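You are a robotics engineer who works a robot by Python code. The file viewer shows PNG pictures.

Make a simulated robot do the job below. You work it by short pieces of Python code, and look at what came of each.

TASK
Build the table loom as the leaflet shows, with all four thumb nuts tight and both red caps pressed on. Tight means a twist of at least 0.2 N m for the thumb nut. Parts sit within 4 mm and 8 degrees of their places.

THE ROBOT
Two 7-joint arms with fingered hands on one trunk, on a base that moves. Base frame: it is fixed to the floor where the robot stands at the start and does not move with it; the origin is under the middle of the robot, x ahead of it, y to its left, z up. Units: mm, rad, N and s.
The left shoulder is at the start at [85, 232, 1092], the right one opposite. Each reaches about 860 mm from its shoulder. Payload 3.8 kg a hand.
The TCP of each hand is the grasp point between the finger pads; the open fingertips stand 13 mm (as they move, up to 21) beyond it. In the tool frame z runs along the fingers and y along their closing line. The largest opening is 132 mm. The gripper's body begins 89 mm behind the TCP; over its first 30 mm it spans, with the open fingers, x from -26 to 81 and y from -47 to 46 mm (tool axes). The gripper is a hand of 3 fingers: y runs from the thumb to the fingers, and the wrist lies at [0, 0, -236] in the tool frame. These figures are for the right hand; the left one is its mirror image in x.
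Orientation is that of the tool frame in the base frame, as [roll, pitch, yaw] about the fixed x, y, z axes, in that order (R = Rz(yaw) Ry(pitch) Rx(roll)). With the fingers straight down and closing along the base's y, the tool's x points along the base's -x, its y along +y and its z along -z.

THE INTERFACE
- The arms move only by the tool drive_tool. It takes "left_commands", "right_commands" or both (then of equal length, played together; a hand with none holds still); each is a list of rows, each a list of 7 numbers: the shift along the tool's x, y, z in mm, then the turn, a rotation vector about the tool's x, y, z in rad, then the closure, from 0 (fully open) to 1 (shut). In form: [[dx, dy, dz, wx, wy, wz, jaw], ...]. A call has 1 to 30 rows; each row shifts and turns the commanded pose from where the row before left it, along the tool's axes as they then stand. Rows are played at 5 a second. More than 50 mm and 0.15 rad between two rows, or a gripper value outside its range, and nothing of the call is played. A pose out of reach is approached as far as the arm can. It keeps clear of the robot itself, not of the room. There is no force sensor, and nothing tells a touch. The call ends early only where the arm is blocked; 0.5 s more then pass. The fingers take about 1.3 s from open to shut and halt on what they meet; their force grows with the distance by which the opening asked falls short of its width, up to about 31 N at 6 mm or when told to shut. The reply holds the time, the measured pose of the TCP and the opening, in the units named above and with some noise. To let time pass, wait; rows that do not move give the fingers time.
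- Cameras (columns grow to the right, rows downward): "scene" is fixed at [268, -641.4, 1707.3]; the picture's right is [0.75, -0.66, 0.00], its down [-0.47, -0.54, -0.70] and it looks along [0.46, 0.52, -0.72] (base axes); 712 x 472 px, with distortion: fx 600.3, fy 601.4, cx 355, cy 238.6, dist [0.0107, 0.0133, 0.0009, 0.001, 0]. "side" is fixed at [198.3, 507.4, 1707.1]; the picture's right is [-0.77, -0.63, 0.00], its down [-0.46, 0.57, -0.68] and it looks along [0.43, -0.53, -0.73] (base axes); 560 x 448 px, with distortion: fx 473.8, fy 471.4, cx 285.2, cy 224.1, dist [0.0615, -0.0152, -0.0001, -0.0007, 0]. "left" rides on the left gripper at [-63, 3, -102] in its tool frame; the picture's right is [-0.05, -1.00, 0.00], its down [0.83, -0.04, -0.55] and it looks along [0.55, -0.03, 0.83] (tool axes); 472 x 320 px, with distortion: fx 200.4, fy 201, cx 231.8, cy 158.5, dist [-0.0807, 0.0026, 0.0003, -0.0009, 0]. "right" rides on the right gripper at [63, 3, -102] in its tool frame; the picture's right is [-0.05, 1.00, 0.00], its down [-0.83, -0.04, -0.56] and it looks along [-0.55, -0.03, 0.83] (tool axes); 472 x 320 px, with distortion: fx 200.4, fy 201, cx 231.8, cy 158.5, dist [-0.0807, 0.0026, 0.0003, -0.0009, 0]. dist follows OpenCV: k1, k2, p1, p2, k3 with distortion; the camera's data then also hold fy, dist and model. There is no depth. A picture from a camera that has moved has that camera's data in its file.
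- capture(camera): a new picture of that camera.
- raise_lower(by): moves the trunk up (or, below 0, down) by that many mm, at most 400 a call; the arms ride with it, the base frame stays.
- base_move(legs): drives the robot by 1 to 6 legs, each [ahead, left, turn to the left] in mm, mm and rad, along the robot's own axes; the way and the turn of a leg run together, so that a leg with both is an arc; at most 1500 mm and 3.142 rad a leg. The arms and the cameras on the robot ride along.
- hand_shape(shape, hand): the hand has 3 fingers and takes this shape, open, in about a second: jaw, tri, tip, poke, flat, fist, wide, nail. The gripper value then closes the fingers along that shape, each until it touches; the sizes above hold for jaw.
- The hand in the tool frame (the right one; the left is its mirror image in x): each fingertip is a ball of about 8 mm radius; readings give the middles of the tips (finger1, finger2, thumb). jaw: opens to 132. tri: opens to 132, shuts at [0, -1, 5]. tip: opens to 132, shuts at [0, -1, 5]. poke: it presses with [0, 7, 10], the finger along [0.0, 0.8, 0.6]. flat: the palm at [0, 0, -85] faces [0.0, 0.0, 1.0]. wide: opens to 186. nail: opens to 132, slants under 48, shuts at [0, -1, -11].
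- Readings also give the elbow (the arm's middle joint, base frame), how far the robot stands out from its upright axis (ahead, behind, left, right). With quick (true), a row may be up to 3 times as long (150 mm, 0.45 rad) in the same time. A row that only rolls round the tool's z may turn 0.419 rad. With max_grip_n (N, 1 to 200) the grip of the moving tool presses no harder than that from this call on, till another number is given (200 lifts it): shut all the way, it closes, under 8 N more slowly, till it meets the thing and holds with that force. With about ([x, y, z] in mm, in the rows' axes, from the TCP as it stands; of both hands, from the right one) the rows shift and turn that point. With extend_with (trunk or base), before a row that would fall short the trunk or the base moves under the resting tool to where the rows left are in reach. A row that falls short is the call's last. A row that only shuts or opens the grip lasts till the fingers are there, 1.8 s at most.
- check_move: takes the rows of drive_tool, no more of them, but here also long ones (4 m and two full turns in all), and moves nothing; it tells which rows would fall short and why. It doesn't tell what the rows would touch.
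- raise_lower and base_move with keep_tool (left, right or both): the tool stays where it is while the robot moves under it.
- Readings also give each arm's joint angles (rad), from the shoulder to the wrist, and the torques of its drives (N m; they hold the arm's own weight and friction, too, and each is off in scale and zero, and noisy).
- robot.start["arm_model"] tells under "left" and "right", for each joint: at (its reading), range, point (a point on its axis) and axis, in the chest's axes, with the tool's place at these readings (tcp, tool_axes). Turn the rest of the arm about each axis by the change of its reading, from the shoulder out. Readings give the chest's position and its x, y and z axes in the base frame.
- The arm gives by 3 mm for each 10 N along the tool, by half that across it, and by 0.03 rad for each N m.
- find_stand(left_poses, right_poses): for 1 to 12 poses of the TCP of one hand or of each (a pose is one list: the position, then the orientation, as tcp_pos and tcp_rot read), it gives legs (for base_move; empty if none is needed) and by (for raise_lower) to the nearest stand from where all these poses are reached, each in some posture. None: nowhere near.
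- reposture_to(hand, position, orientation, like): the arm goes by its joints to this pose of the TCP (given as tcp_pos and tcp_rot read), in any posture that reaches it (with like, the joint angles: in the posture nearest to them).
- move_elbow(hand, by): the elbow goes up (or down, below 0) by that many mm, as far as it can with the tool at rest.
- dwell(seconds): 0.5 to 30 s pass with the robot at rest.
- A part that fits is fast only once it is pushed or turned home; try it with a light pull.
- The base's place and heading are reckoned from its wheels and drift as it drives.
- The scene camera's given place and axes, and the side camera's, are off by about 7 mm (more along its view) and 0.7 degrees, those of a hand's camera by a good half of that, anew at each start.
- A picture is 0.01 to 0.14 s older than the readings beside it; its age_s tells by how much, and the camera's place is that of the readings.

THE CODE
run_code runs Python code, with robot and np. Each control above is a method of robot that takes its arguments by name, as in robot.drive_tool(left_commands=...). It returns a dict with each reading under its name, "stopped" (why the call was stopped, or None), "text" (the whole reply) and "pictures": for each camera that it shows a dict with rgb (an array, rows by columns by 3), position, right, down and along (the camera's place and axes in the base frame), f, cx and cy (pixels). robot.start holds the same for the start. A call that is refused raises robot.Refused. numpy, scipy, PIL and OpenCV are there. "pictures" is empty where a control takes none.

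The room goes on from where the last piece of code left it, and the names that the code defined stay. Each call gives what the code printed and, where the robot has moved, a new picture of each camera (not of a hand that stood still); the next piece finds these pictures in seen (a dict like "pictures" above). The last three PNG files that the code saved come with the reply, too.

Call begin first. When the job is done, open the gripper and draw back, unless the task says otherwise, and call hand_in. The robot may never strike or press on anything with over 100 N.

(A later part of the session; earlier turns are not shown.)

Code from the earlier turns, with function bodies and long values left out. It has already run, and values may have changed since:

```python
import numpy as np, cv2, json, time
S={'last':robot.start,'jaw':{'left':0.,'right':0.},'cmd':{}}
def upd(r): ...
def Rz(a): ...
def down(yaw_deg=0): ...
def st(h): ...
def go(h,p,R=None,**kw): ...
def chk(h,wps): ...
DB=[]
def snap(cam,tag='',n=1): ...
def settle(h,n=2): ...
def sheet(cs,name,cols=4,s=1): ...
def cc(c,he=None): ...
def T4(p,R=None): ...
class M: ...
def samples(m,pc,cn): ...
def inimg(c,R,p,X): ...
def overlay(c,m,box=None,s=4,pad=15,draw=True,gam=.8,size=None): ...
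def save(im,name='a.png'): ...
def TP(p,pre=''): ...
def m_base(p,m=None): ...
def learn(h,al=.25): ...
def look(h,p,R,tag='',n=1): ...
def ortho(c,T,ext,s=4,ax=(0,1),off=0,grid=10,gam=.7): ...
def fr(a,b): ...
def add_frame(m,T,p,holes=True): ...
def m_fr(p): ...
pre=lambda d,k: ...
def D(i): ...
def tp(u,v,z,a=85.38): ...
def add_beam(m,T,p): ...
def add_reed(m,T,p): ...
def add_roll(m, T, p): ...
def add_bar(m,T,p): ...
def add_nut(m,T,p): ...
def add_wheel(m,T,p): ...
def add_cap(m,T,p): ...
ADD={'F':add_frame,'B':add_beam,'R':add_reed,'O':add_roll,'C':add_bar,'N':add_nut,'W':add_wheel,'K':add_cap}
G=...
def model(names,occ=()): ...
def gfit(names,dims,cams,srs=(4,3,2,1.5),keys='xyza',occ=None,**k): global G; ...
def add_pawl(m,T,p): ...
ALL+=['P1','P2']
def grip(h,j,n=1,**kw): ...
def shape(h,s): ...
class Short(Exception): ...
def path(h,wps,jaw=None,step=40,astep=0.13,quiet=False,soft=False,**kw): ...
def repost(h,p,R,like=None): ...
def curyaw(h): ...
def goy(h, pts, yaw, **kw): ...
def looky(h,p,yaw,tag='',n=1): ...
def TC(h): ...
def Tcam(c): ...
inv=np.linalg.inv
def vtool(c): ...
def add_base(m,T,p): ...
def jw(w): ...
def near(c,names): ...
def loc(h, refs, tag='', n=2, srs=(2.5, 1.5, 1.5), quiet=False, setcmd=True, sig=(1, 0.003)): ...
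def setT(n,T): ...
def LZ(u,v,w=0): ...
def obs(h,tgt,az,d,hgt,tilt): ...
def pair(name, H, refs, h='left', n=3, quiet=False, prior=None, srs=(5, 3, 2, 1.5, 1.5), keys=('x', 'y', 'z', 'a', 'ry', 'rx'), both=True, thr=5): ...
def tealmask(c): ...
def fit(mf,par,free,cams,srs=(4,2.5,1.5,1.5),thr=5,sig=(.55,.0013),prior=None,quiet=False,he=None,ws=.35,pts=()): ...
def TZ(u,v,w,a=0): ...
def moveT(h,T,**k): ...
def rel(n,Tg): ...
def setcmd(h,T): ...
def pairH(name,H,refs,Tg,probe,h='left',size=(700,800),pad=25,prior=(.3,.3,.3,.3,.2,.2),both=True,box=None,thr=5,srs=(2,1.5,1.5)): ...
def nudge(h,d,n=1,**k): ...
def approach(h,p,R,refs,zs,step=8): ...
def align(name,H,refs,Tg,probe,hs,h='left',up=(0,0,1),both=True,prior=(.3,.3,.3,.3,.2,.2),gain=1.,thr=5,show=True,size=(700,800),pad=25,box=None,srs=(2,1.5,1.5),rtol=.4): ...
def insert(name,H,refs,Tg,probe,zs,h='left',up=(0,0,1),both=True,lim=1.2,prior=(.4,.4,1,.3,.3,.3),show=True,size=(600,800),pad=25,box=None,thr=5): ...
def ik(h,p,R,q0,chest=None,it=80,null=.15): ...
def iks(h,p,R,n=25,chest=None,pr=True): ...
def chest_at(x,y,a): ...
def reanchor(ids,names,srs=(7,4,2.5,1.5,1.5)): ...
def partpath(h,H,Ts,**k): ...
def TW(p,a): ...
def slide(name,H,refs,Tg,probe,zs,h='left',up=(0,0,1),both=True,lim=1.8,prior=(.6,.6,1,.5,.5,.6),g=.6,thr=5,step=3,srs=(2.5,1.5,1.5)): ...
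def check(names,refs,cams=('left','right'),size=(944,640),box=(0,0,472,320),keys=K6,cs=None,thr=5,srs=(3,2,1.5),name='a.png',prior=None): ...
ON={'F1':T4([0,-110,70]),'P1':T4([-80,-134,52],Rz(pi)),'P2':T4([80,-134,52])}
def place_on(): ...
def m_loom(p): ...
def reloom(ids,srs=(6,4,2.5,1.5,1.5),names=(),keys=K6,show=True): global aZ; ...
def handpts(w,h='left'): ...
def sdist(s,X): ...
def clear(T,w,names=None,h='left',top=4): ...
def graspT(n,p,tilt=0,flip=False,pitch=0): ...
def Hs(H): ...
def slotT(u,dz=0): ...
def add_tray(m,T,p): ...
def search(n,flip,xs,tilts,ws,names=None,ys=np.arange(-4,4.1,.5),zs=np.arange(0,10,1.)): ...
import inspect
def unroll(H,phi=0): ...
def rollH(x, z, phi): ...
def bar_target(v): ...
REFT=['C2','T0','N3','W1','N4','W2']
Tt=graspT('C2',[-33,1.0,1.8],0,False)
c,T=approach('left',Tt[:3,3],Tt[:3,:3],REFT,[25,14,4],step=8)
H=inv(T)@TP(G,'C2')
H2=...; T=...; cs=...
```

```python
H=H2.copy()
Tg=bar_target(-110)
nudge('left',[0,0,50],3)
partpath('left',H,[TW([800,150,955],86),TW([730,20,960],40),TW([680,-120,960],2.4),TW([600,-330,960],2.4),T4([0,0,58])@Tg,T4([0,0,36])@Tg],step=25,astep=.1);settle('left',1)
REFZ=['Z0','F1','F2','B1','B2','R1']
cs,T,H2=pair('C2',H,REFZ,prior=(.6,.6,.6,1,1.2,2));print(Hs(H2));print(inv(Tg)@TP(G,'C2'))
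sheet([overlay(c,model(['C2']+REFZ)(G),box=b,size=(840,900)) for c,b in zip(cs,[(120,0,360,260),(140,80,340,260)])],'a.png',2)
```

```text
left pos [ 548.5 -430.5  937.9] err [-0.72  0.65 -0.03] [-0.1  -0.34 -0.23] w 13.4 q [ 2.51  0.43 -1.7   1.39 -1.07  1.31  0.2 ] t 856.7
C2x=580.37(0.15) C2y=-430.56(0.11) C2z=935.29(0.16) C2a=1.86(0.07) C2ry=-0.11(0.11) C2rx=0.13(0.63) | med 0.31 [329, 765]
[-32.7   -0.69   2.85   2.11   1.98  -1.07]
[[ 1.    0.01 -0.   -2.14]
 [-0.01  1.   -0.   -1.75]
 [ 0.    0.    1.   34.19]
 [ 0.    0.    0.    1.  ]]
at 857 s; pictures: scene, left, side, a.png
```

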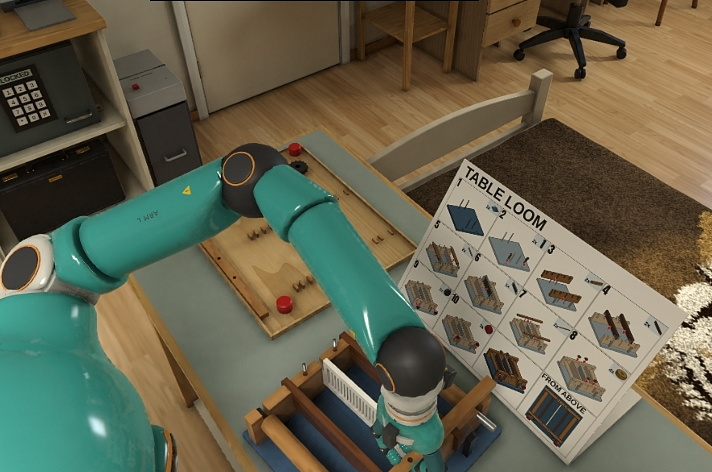

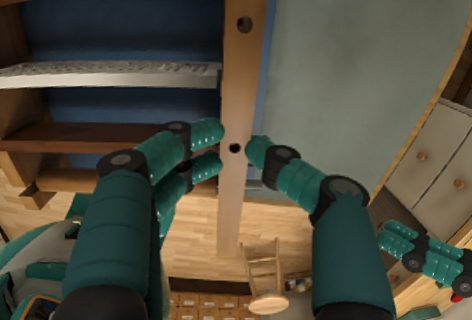

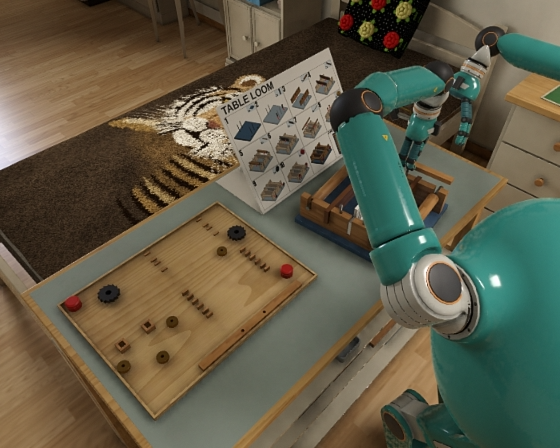

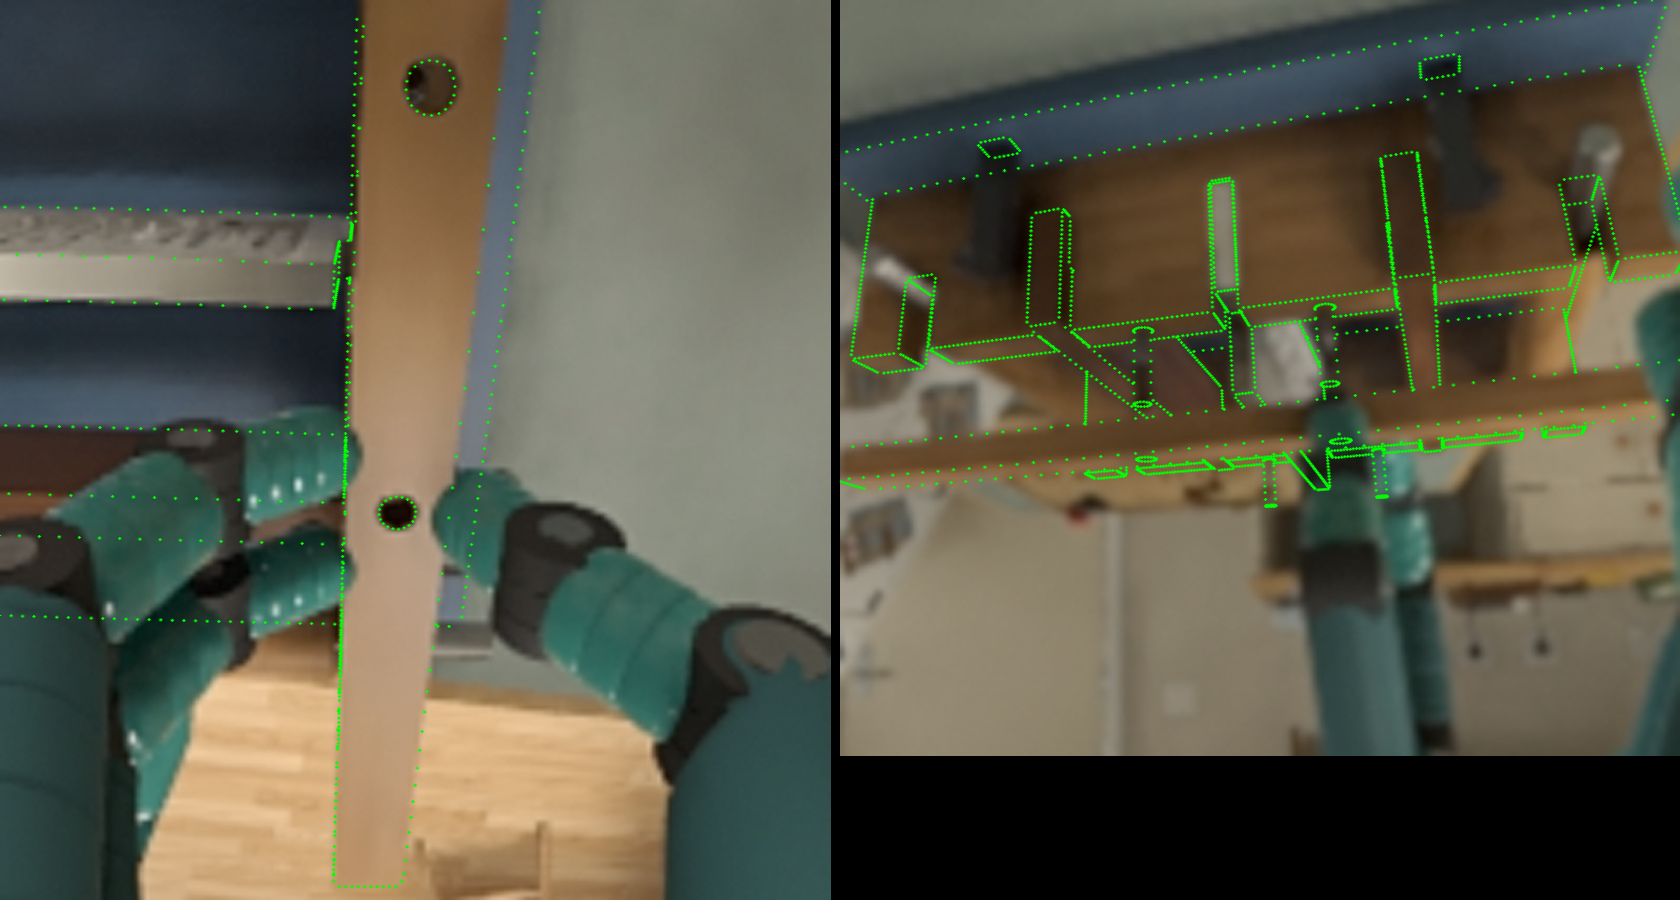

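```python
H=H2.copy();setcmd('left',T)
Tg=TZ(-.3,-110.4,82.1,0)
probe=[[32,0,-11.8],[-32,0,-11.8]]
cs,T,H2=align('C2',H,REFZ,Tg,probe,[32,29],prior=(.5,.5,.6,.4,.6,1.),show=False);print(Hs(H2))
sheet([overlay(c,model(['C2']+REFZ)(G),box=b,size=(840,840),draw=d,gam=.6) for c,b,d in zip([cs[0],cs[0],cs[1]],[(225,5,265,45),(225,5,265,45),(190,140,290,210)],(0,1,1))],'a.png',3)
```

```text
32 err [[-0.26, 0.15, -0.06], [-0.26, 0.27, -0.24]] rot [ 0.08 -0.16 -0.1 ]
29 err [[-0.39, 0.17, -0.19], [-0.39, 0.26, -0.29]] rot [ 0.56 -0.09 -0.08]
[-32.56  -0.81   3.09   2.53   2.03  -1.11]
at 859 s; pictures: scene, left, side
```

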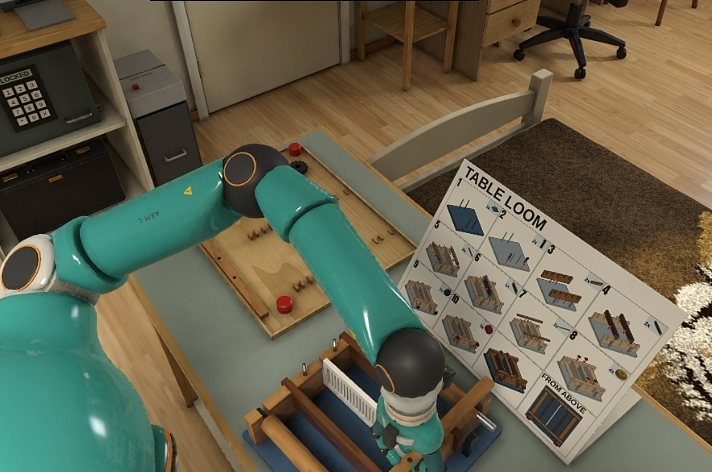

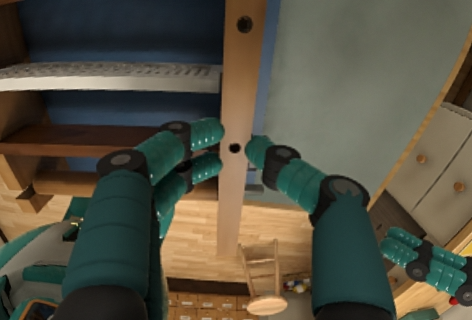

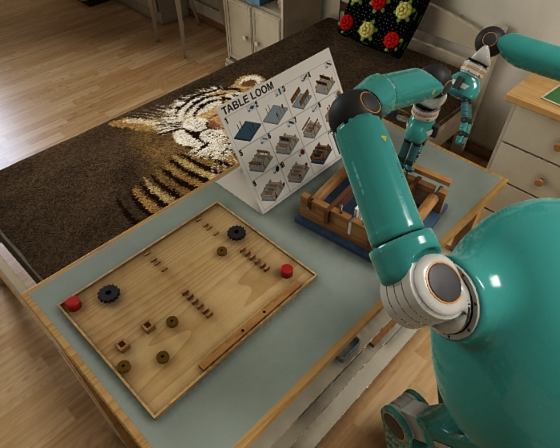

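```python
save(np.hstack([overlay(cs[0],model(['C2']+REFZ)(G),box=(225,5,265,45),size=(480,480),draw=d,gam=.6) for d in(0,1)]),'b.png')
H=H2.copy()
cs,T,H_=slide('C2',H,REFZ,Tg,probe,[26.5,24,21,14,7,1.5],lim=1.8,step=2.5,prior=(.6,.6,1,.5,.8,1.))
sheet([overlay(c,model(['C2']+REFZ)(G),box=b,size=(840,900)) for c,b in zip(cs,[(120,0,360,260),(140,80,340,260)])],'a.png',2)
```

```text
26.5 err [[0.6, 0.2, -0.9], [0.6, 0.3, -1.1]] rot [-0.1 -0.2 -0.1] slip [-0.2  0.1 -0.5] tq [16.34, 6.42, 4.86] cam2 [ 532.9 -691.3  997.2]
24 err [[0.7, 0.2, -0.1], [0.7, 0.1, -0.1]] rot [0. 0. 0.] slip [-0.2  0.5 -0.1] tq [16.15, 5.83, 4.51] cam2 [ 532.9 -691.3  997.2]
21 err [[0.1, -0.0, -0.0], [0.1, -0.1, -0.1]] rot [-0. -0.  0.] slip [-0.2  0.5 -0.3] tq [16.2, 6.71, 4.69] cam2 [ 532.9 -691.5  997.2]
14 err [[-0.5, -0.2, -0.6], [-0.5, -0.2, -0.5]] rot [0.  0.1 0. ] slip [-0.1  0.5 -0. ] tq [16.78, 6.93, 4.78] cam2 [ 533.  -691.5  997.4]
7 err [[0.3, -0.2, 0.1], [0.3, -0.2, 0.3]] rot [0.  0.2 0. ] slip [-0.9  0.5  0.1] tq [16.38, 6.22, 4.49] cam2 [ 533.1 -691.5  997.2]
1.5 err [[-0.7, 1.7, 0.2], [-0.7, 1.9, -0.1]] rot [-0.6 -0.2 -0.1] slip [-0.4  0.7 -0.6] tq [16.08, 6.18, 4.51] cam2 [ 533.2 -691.1  997.7]
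at 865 s; pictures: scene, left, side, b.png, a.png
```

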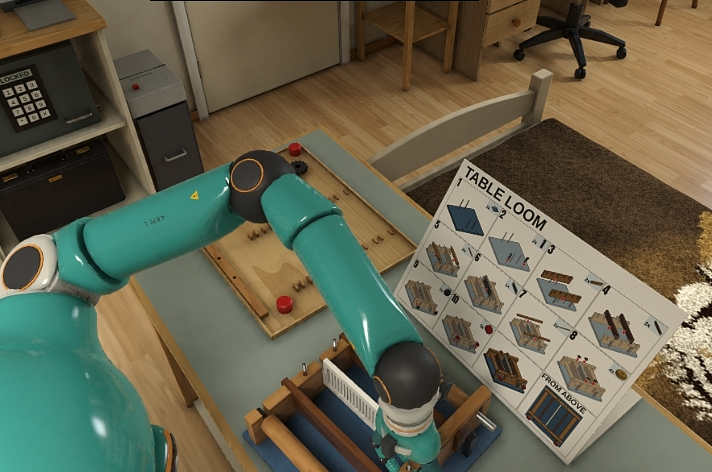

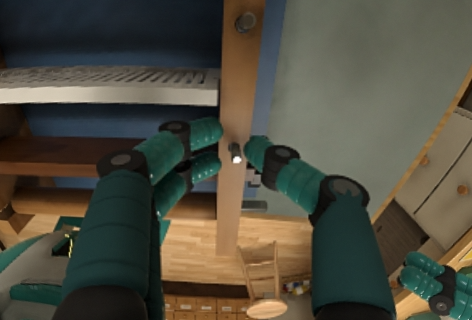

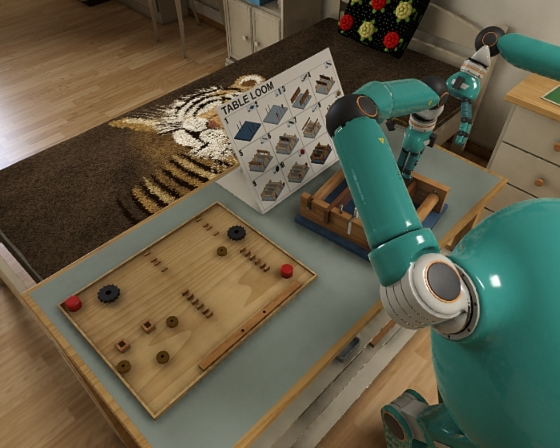

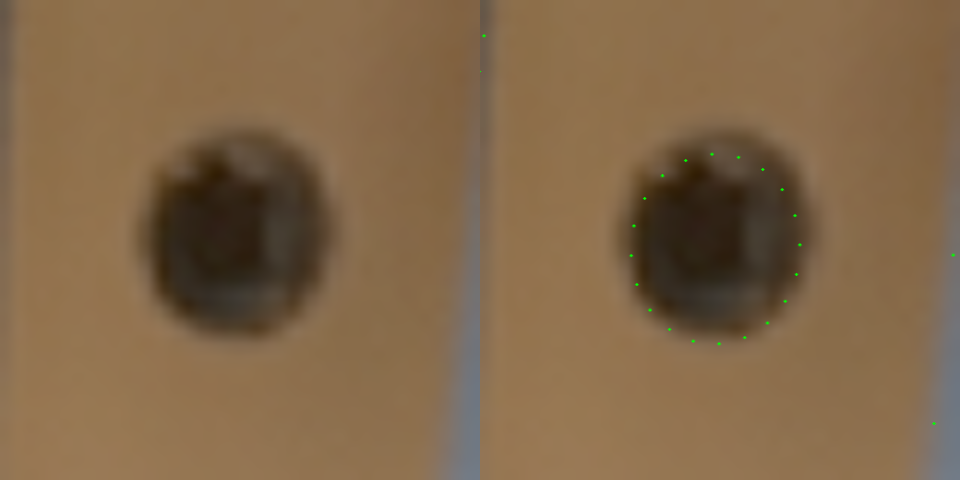

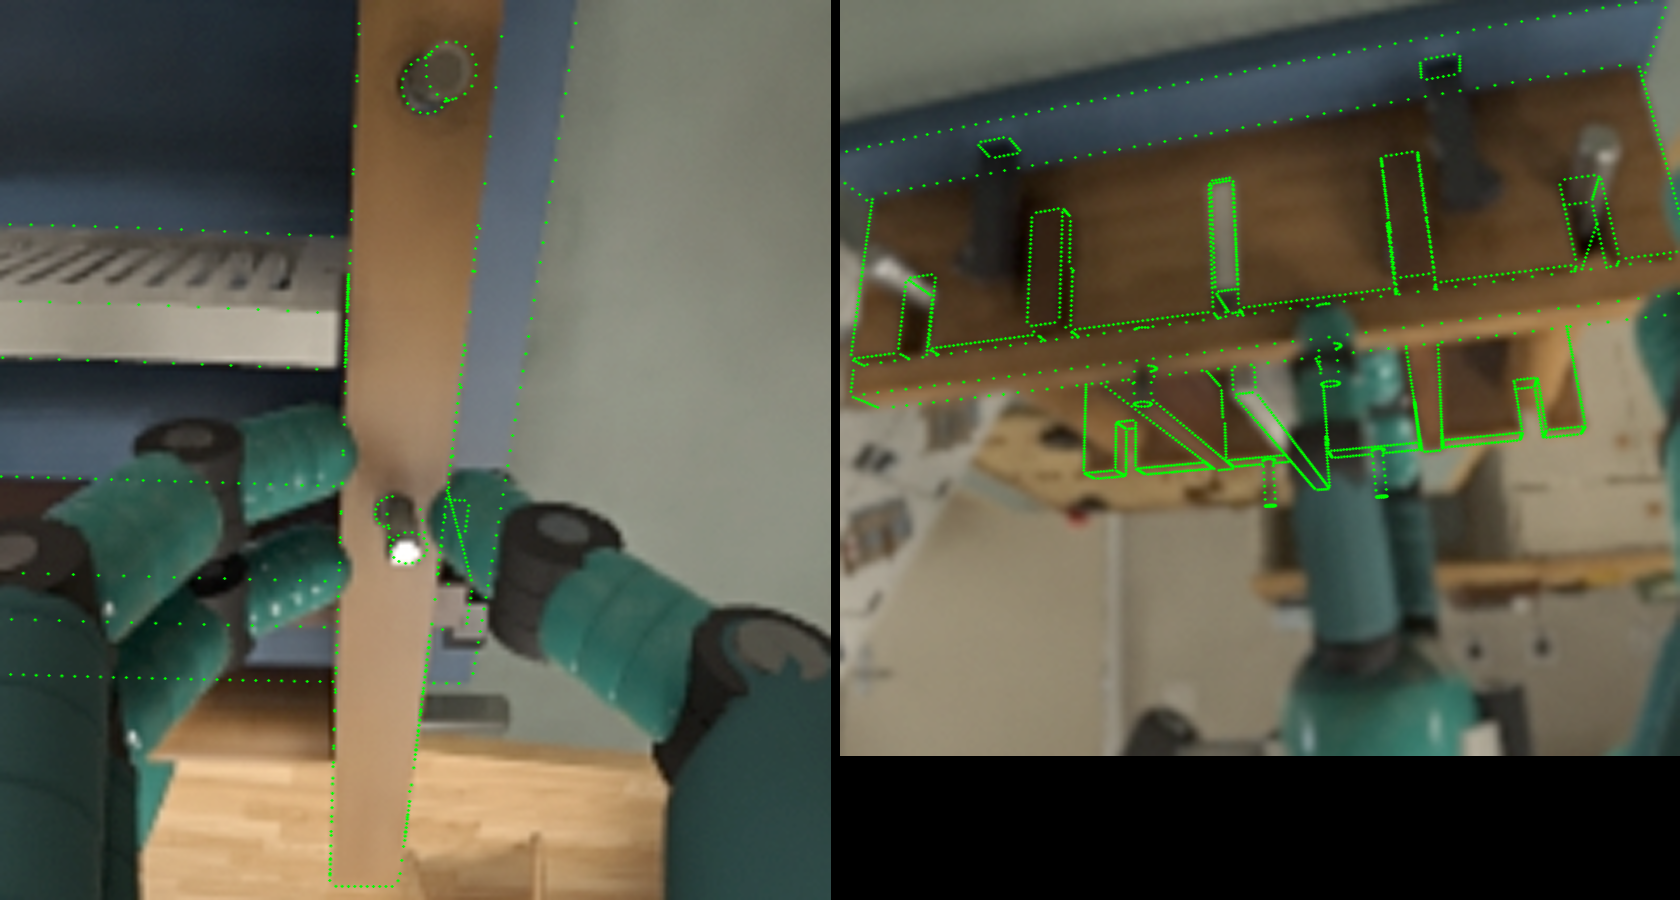

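```python
nudge('left',[0,0,-2.2]);settle('left',1)
grip('left',jw(26),2,max_grip_n=8)
nudge('left',[0,0,45],4);settle('left',1)
setT('C2',Tg);ALL.append('C2');ON['C2']=inv(TP(G,'Z0'))@Tg
ids=[snap('left','',2)['id'],snap('right','',2)['id']]
cs=reloom(ids,srs=(3,2,1.5),names=['C2'],keys=('x','y','z','a','ry'))
Tt=graspT('C1',[20,0,6],0,True)
chk('left',[(np.array([600,-300,970.]),down(-20)),(np.array([670,-80,970.]),down(-60)),(Tt[:3,3]+[20,0,100],Tt[:3,:3]),(Tt[:3,3],Tt[:3,:3])])
```

```text
Z0x=577.88(0.46) Z0y=-317.78(0.41) Z0a=2.45(0.06) | med 0.38 [451, 890]
C2 on base [  -0.19 -109.93   82.68] [-0.32  0.11  0.  ]
every row is in reach
left fingertips at the last pose, as now bent (base frame): [[619.0, 127.0, 819.0], [621.0, 151.0, 819.0], [577.0, 143.0, 820.0]]
at 869 s; pictures: scene, left, side, a.png
```

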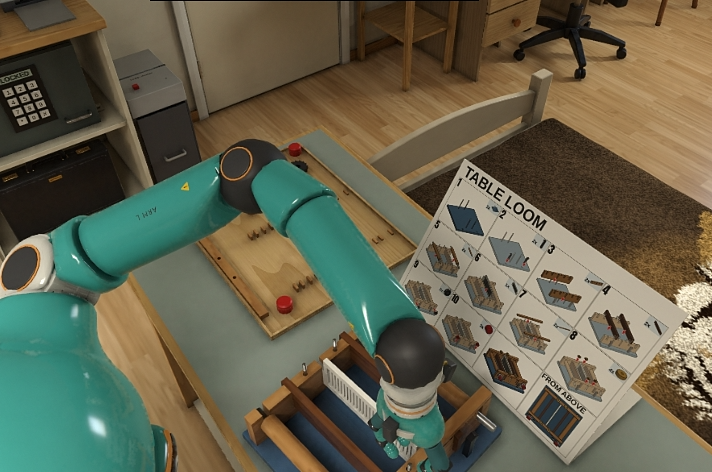

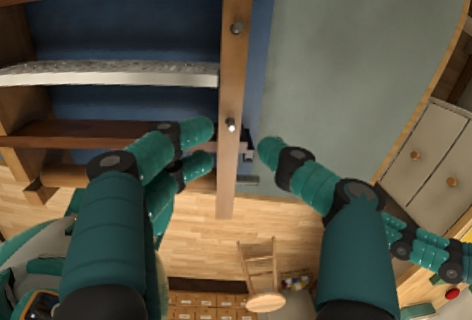

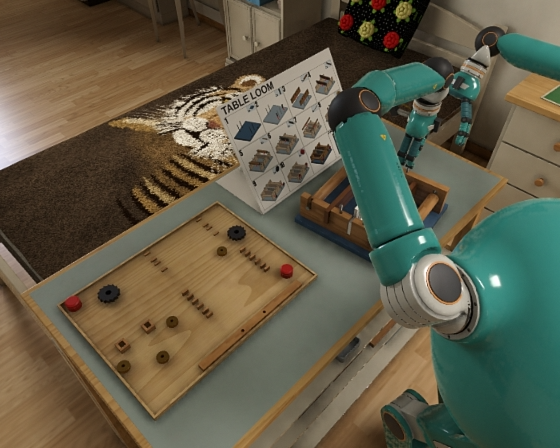

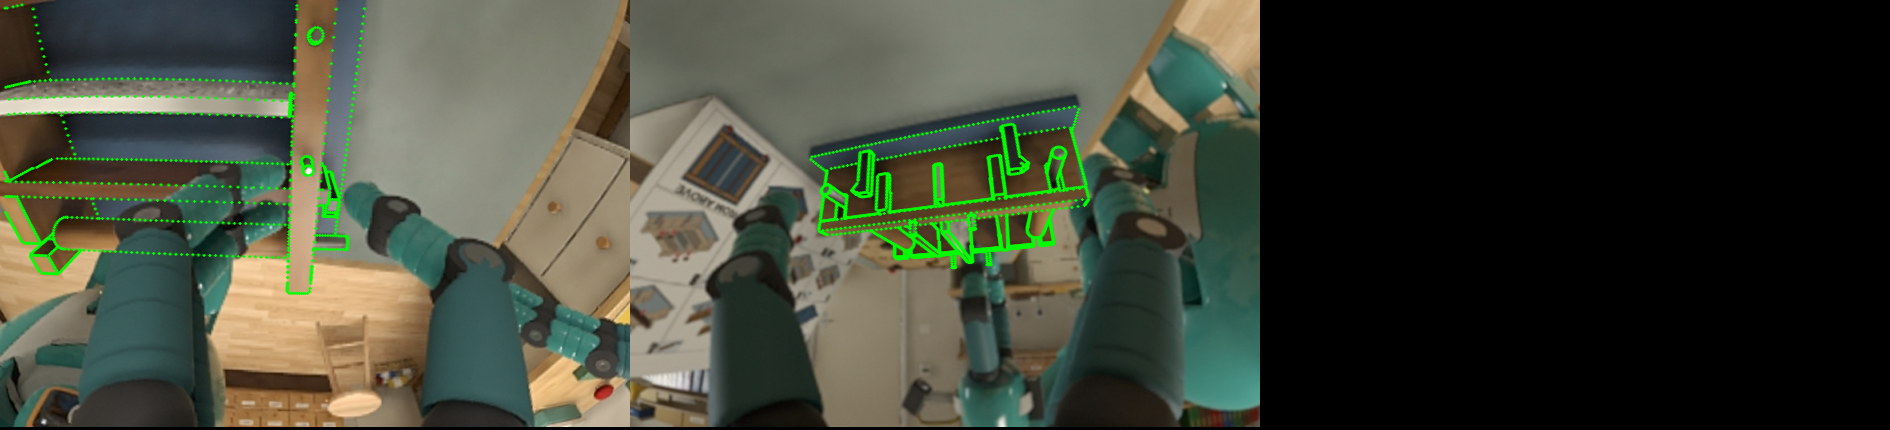

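```python
Tt=graspT('C1',[20,-.7,5.8],0,True)
goy('left',[[600,-300,970],[670,-80,970],Tt[:3,3]+[20,0,90],Tt[:3,3]+[0,0,50]],-94.6,jaw=jw(24))
REFT=['C1','T0','N3','N2','K2']
settle('left',1);c,T=loc('left',REFT,srs=(4,2.5,1.5,1.5))
c,T=approach('left',Tt[:3,3],Tt[:3,:3],REFT,[25,14,4],step=8)
go('left',Tt[:3,3],Tt[:3,:3],step=3);settle('left',1)
c0,T=loc('left',REFT,setcmd=False);H=inv(T)@TP(G,'C1');print(Hs(H))
grip('left',1,1,max_grip_n=3);st('left');print(S['last']['left_fingertips'])
save(overlay(cc(snap('left')),model(REFT)(G),box=(0,0,472,320),size=(944,640)),'a.png')
```

```text
left pos [598.7 142.7 875.6] err [-1.28  1.13  0.55] [-0.15  0.22 -0.2 ] w 23.1 q [ 2.19  2.24 -1.82  2.29 -1.43  1.42 -2.39] t 872.9
 | med 0.4 [207]
vis [598.32 141.53 875.17] -cmd [-1.65 -0.03  0.12] [-0.27  0.28  0.09] -meas [-0.58 -1.27 -0.63]
25 off [ 0.64 -0.99 -0.77] [ 0.16 -0.04  0.04]
14 off [ 0.09 -0.32 -0.55] [ 0.2  -0.03 -0.  ]
4 off [-0.59  0.08 -0.02] [0.14 0.   0.06]
left pos [600.7 143.3 825.8] err [0.72 1.73 0.75] [ 0.16 -0.1  -0.12] w 23.1 q [ 2.12  2.19 -1.93  2.29 -1.54  1.26 -2.37] t 877.6
 | med 0.43 [188]
vis [600.04 142.16 825.52] -cmd [0.06 0.59 0.47] [0.1  0.   0.04] -meas [-0.56 -1.14 -0.28]
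[-20.6   -0.72   6.23   0.01  -0.1   -0.04]
left pos [600.6 142.4 826.3] err [0.62 0.83 1.25] [ 0.16 -0.1  -0.12] w 13.2 q [ 2.12  2.19 -1.93  2.29 -1.53  1.26 -2.37] t 879.1
[[-11.3, 15.3, 4.3], [12.1, 15.5, 5.4], [0.2, -16.0, 4.4]]
at 879 s; pictures: scene, left, side, a.png
```

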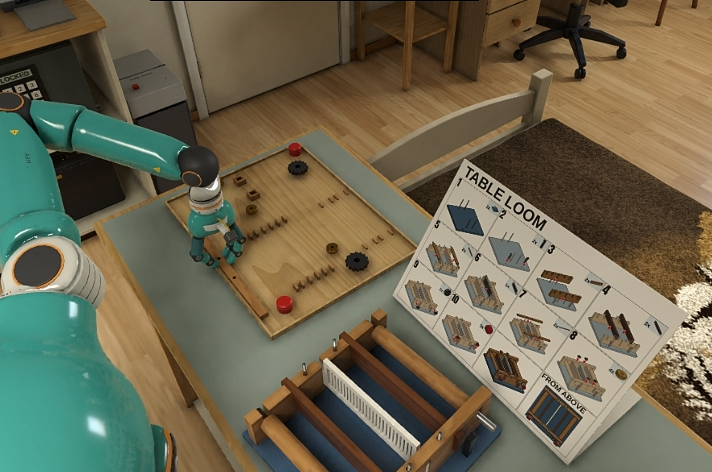

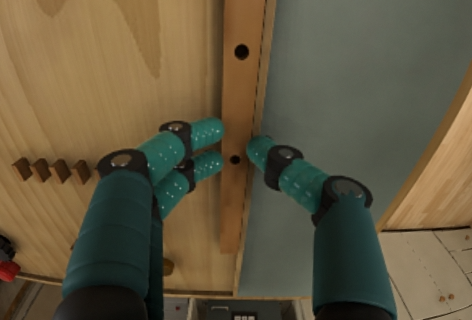

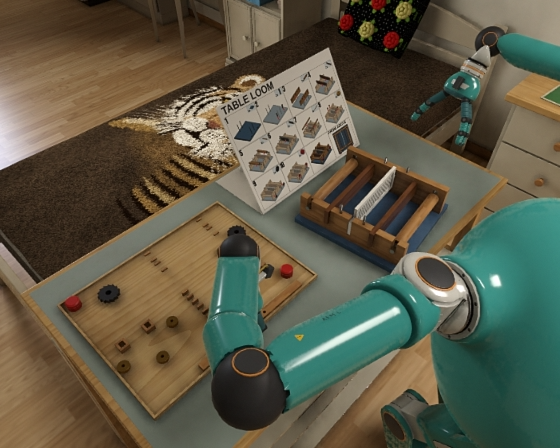

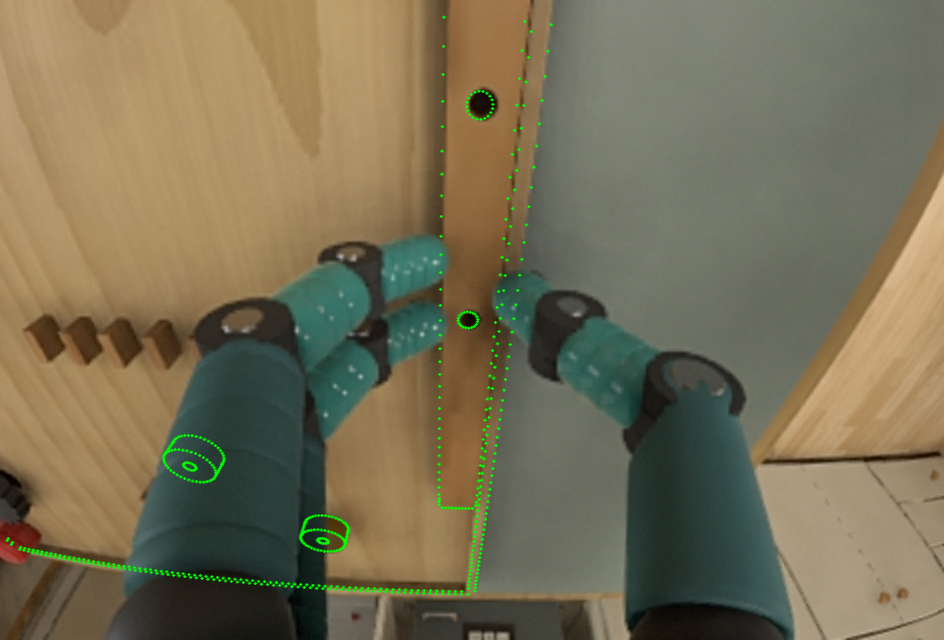

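```python
d=TP(G,'C1')[:3,:3]@np.array([10,-18,0.])
nudge('left',d,8);settle('left',1)
grip('left',jw(26),1)
nudge('left',[0,0,20],3);settle('left',1)
setT('C1',T4(d)@TP(G,'C1'))
c=snap('left','',2)
cs=check(['C1'],['T0','N2','N3','K2'],cs=[{**cc(c),'sig':(1,.002)}],keys=('x','y','a'),srs=(6,4,2.5,1.5))
print(TP(G,'C1')[:3,3],G['C1a'])
Tt=graspT('C1',[20,-.7,1.8],0,True);print(clear(Tt,23,top=5))
```

```text
C1 on base [ 53.82 444.52   0.25] [81.34  0.    0.  ]
[612.69 128.63 819.25] 83.78998105025592
[(0.4, 'T0', 'thumb'), (0.8, 'floor', ''), (2.7, 'C1', 'thumb'), (3.1, 'C1', 'finger'), (38.7, 'T0', 'finger')]
at 884 s; pictures: scene, left, side, a.png
```

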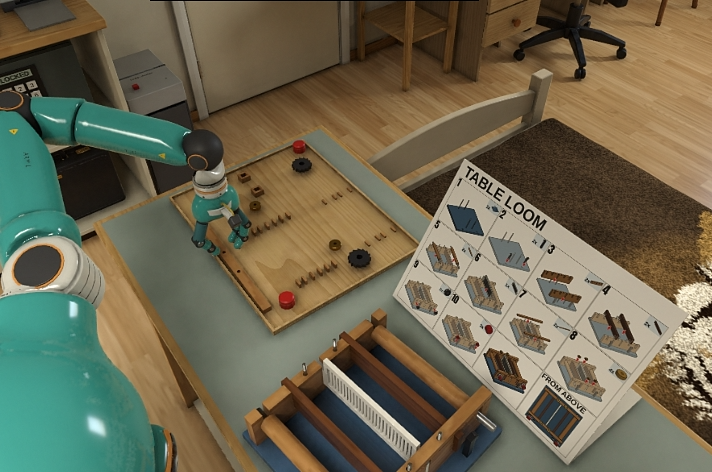

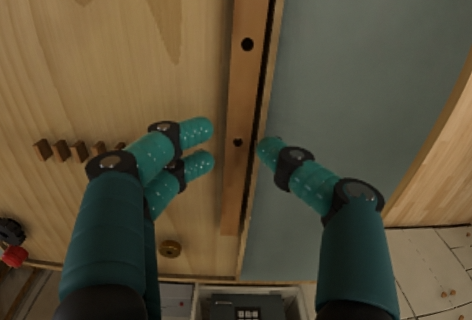

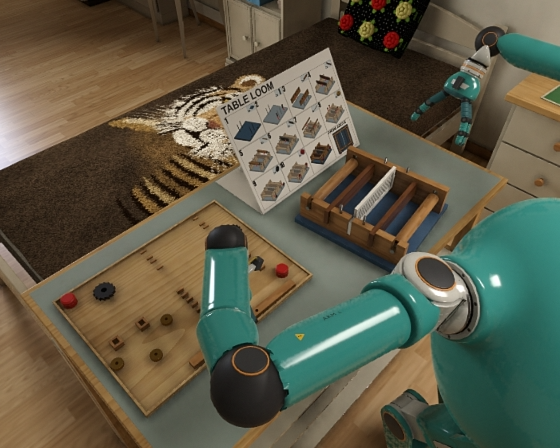

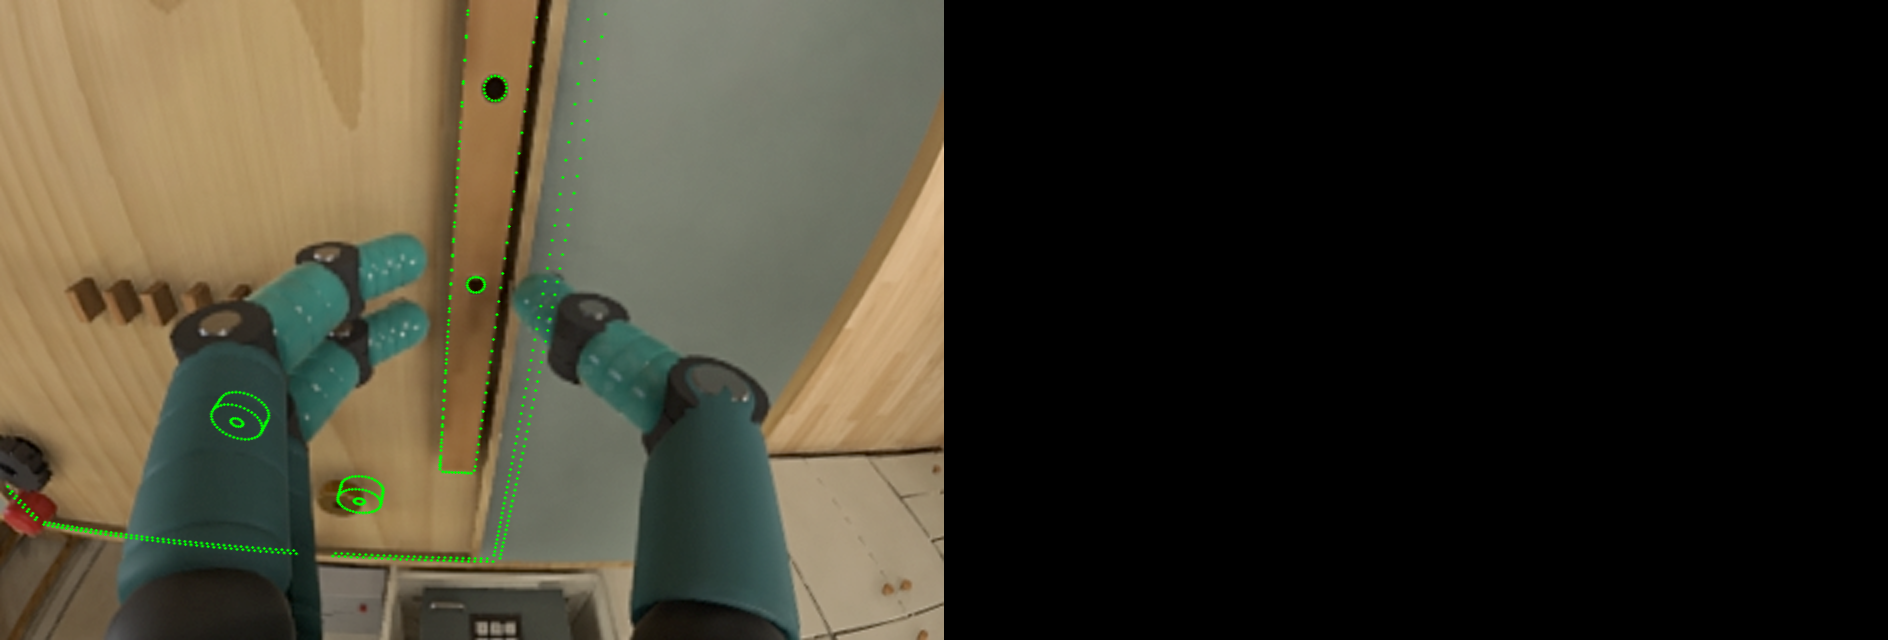

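```python
src=inspect.getsource(handpts).replace("def chain(x,P_,sg,name):","def chain(x,P_,sg,name,rt=8):").replace("(8,9.5,11),(9,10,13)","(rt,9.5,11),(max(rt,9),10,13)").replace("-1,'thumb')","-1,'thumb',9)")
exec(src)
ids=[looky('left',[640,130,930],-60,'tray',2),looky('left',[700,150,940],0,'tray',2),looky('left',[760,200,940],40,'tray',2),looky('left',[700,160,930],85,'tray',2)]
TRAY=['T0','N1','N2','N3','N4','W1','W2','K1','K2']
def retray(ids,g0=(0,0,0),names=None,srs=(10,6,4,2.5,1.5,1.5)):
    names=names or [n for n in TRAY if n in ALL and n not in ON]
    cs=[cc(DB[i]) for i in ids];ctr=TP(G,'T0')[:3,3]*[1,1,0]
    def Tw(p): return T4(ctr+[p['gx'],p['gy'],0],Rz(np.radians(p['ga'])))@T4(-ctr)
    def mf(p):
        m=M()
        for n in names: ADD[n[0]](m,Tw(p)@TP(G,n),G)
        return m
    p,c2=fit(mf,dict(zip(('gx','gy','ga'),g0)),['gx','gy','ga'],cs,srs=srs)
    for n in names: setT(n,Tw(p)@TP(G,n))
    return c2
cs=retray(ids,(11,0,0))
sheet([overlay(c,model(TRAY+['C1'])(G),box=(0,0,472,320),size=(944,640)) for c in cs],'a.png',2)
```

```text
gx=12.16(0.31) gy=4.11(0.32) ga=-0.74(0.04) | med 0.31 [156, 349, 412, 283]
at 892 s; pictures: scene, left, side, a.png
```

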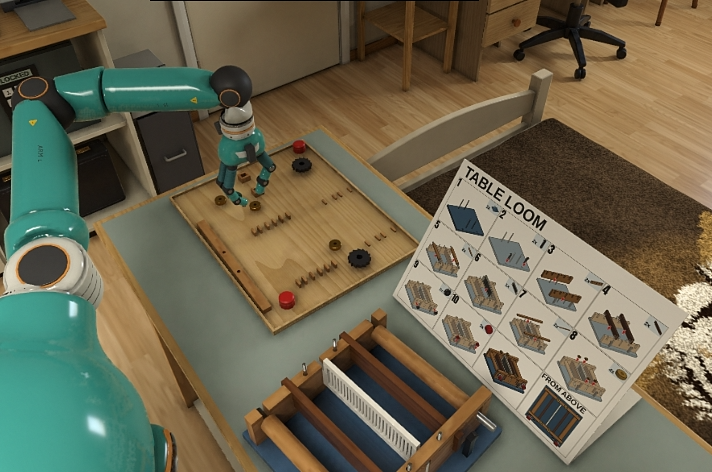

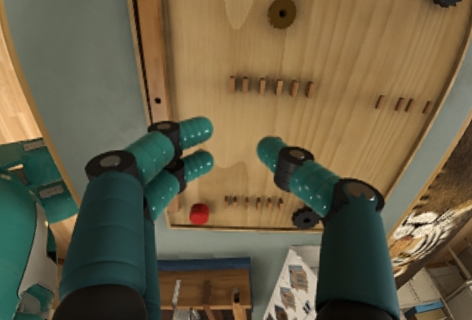

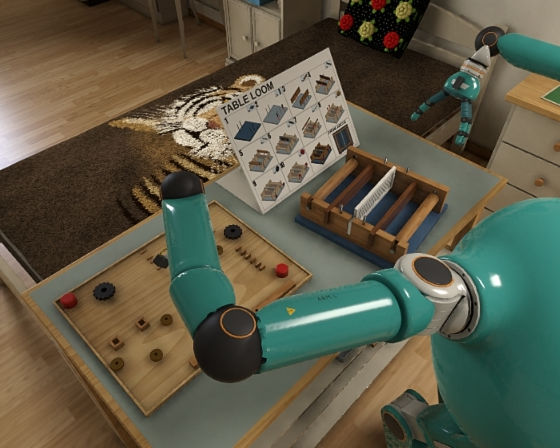

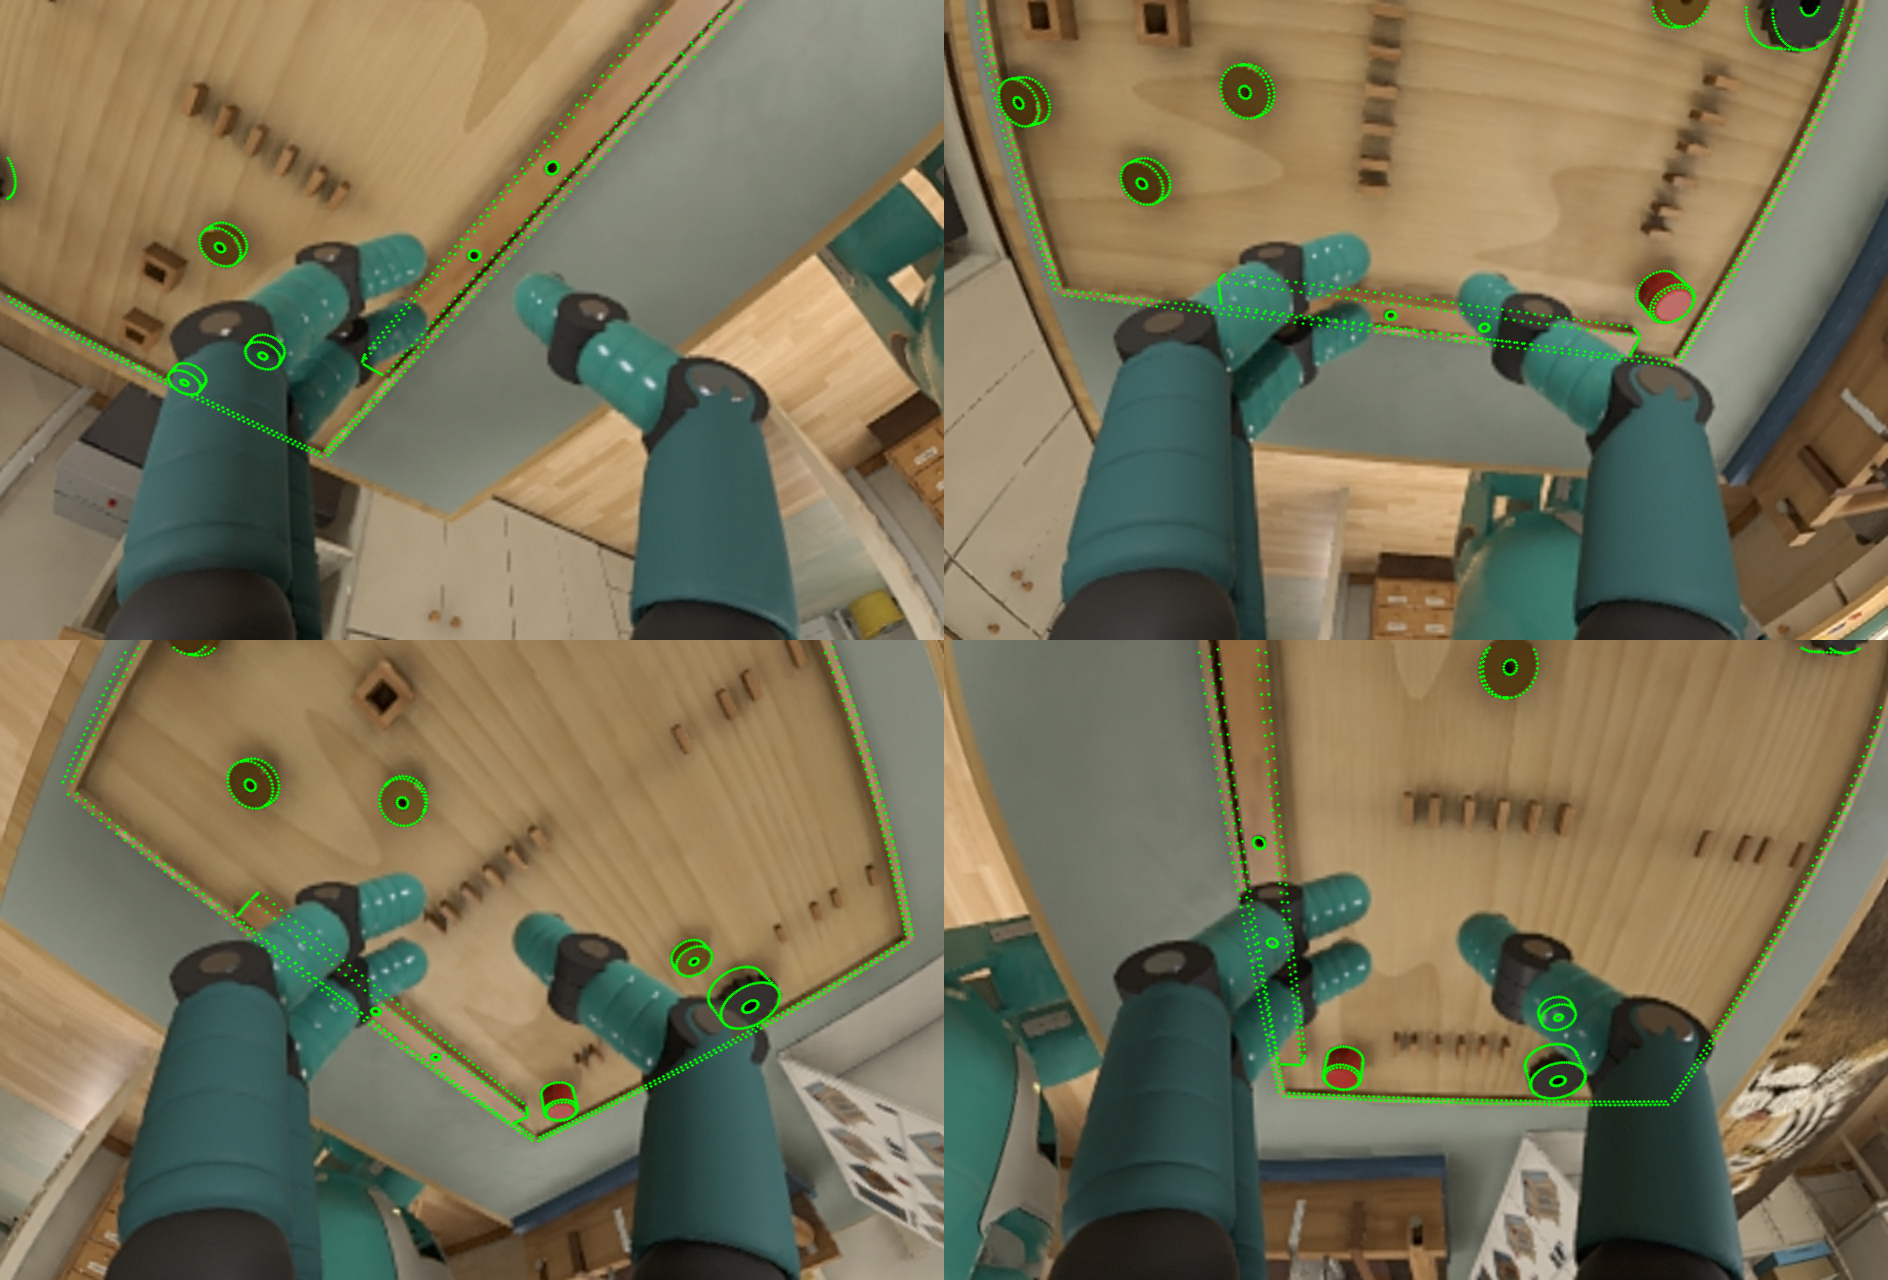

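```python
cs=gfit(['C1'],[],cs,keys='xya',srs=(3,2,1.5))
E=inv(TP(G,'T0'))@TP(G,'C1');print('gap to rim',G['tb']-G['tt']-E[1,3]-9)
Tt=graspT('C1',[0,0,8.4],0,False);print(clear(Tt,26))
REFT=['C1','T0','N3','K2']
goy('left',[Tt[:3,3]+[0,0,45]],84,jaw=jw(26))
c,T=approach('left',Tt[:3,3],Tt[:3,:3],REFT,[30,15,4],step=8)
go('left',Tt[:3,3],Tt[:3,:3],step=3);settle('left',1)
c0,T=loc('left',REFT,setcmd=False)
d=TP(G,'C1')[:3,:3]@np.array([0,-10,0.])
nudge('left',d,5);settle('left',1);st('left')
c=snap('left','',2)
setT('C1',T4(d*.5)@TP(G,'C1'))
cs=check(['C1'],['T0','N3','K2'],cs=[{**cc(c),'sig':(1,.002)}],keys=('x','y','a'),srs=(6,4,2.5,1.5))
E=inv(TP(G,'T0'))@TP(G,'C1');print('gap to rim',G['tb']-G['tt']-E[1,3]-9,G['C1a'])
```

```text
C1x=613.39(0.35) C1y=129.46(0.36) C1a=83.88(0.08) | med 0.19 [71, 48, 78, 53]
gap to rim 6.3888700099441
[(2.6, 'T0', 'finger'), (4.3, 'C1', 'finger'), (4.6, 'C1', 'thumb'), (7.4, 'floor', '')]
left pos [615.8 129.6 872.8] err [2.41 0.14 0.15] [0.17 0.01 0.26] w 26.5 q [ 1.96  2.16 -1.6   2.26 -1.38  1.36  0.75] t 893.2
30 off [0.06 0.74 0.97] [ 0.32 -0.02  0.17]
15 off [-0.46 -1.03 -0.35] [-0.2   0.3   0.09]
4 off [-0.33  0.52 -0.47] [ 0.17 -0.    0.05]
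left pos [614.7 129.  826.5] err [ 1.31 -0.46 -1.15] [ 0.22 -0.06 -0.02] w 26.5 q [ 1.87  2.12 -1.68  2.27 -1.48  1.21  0.78] t 897.4
 | med 0.52 [201]
vis [613.73 129.63 827.74] -cmd [0.34 0.17 0.08] [0.21 0.   0.08] -meas [-1.07  0.63  1.24]
left pos [622.7 128.4 828.5] err [-0.63  0.    0.85] [ 0.22 -0.06 -0.02] w 26.5 q [ 1.87  2.09 -1.67  2.24 -1.46  1.21  0.77] t 899.5
C1 on base [ 57.5  444.75   0.25] [81.5  0.   0. ]
gap to rim 9.380393962325712 83.94341263816216
at 900 s; pictures: scene, left, side, a.png
```

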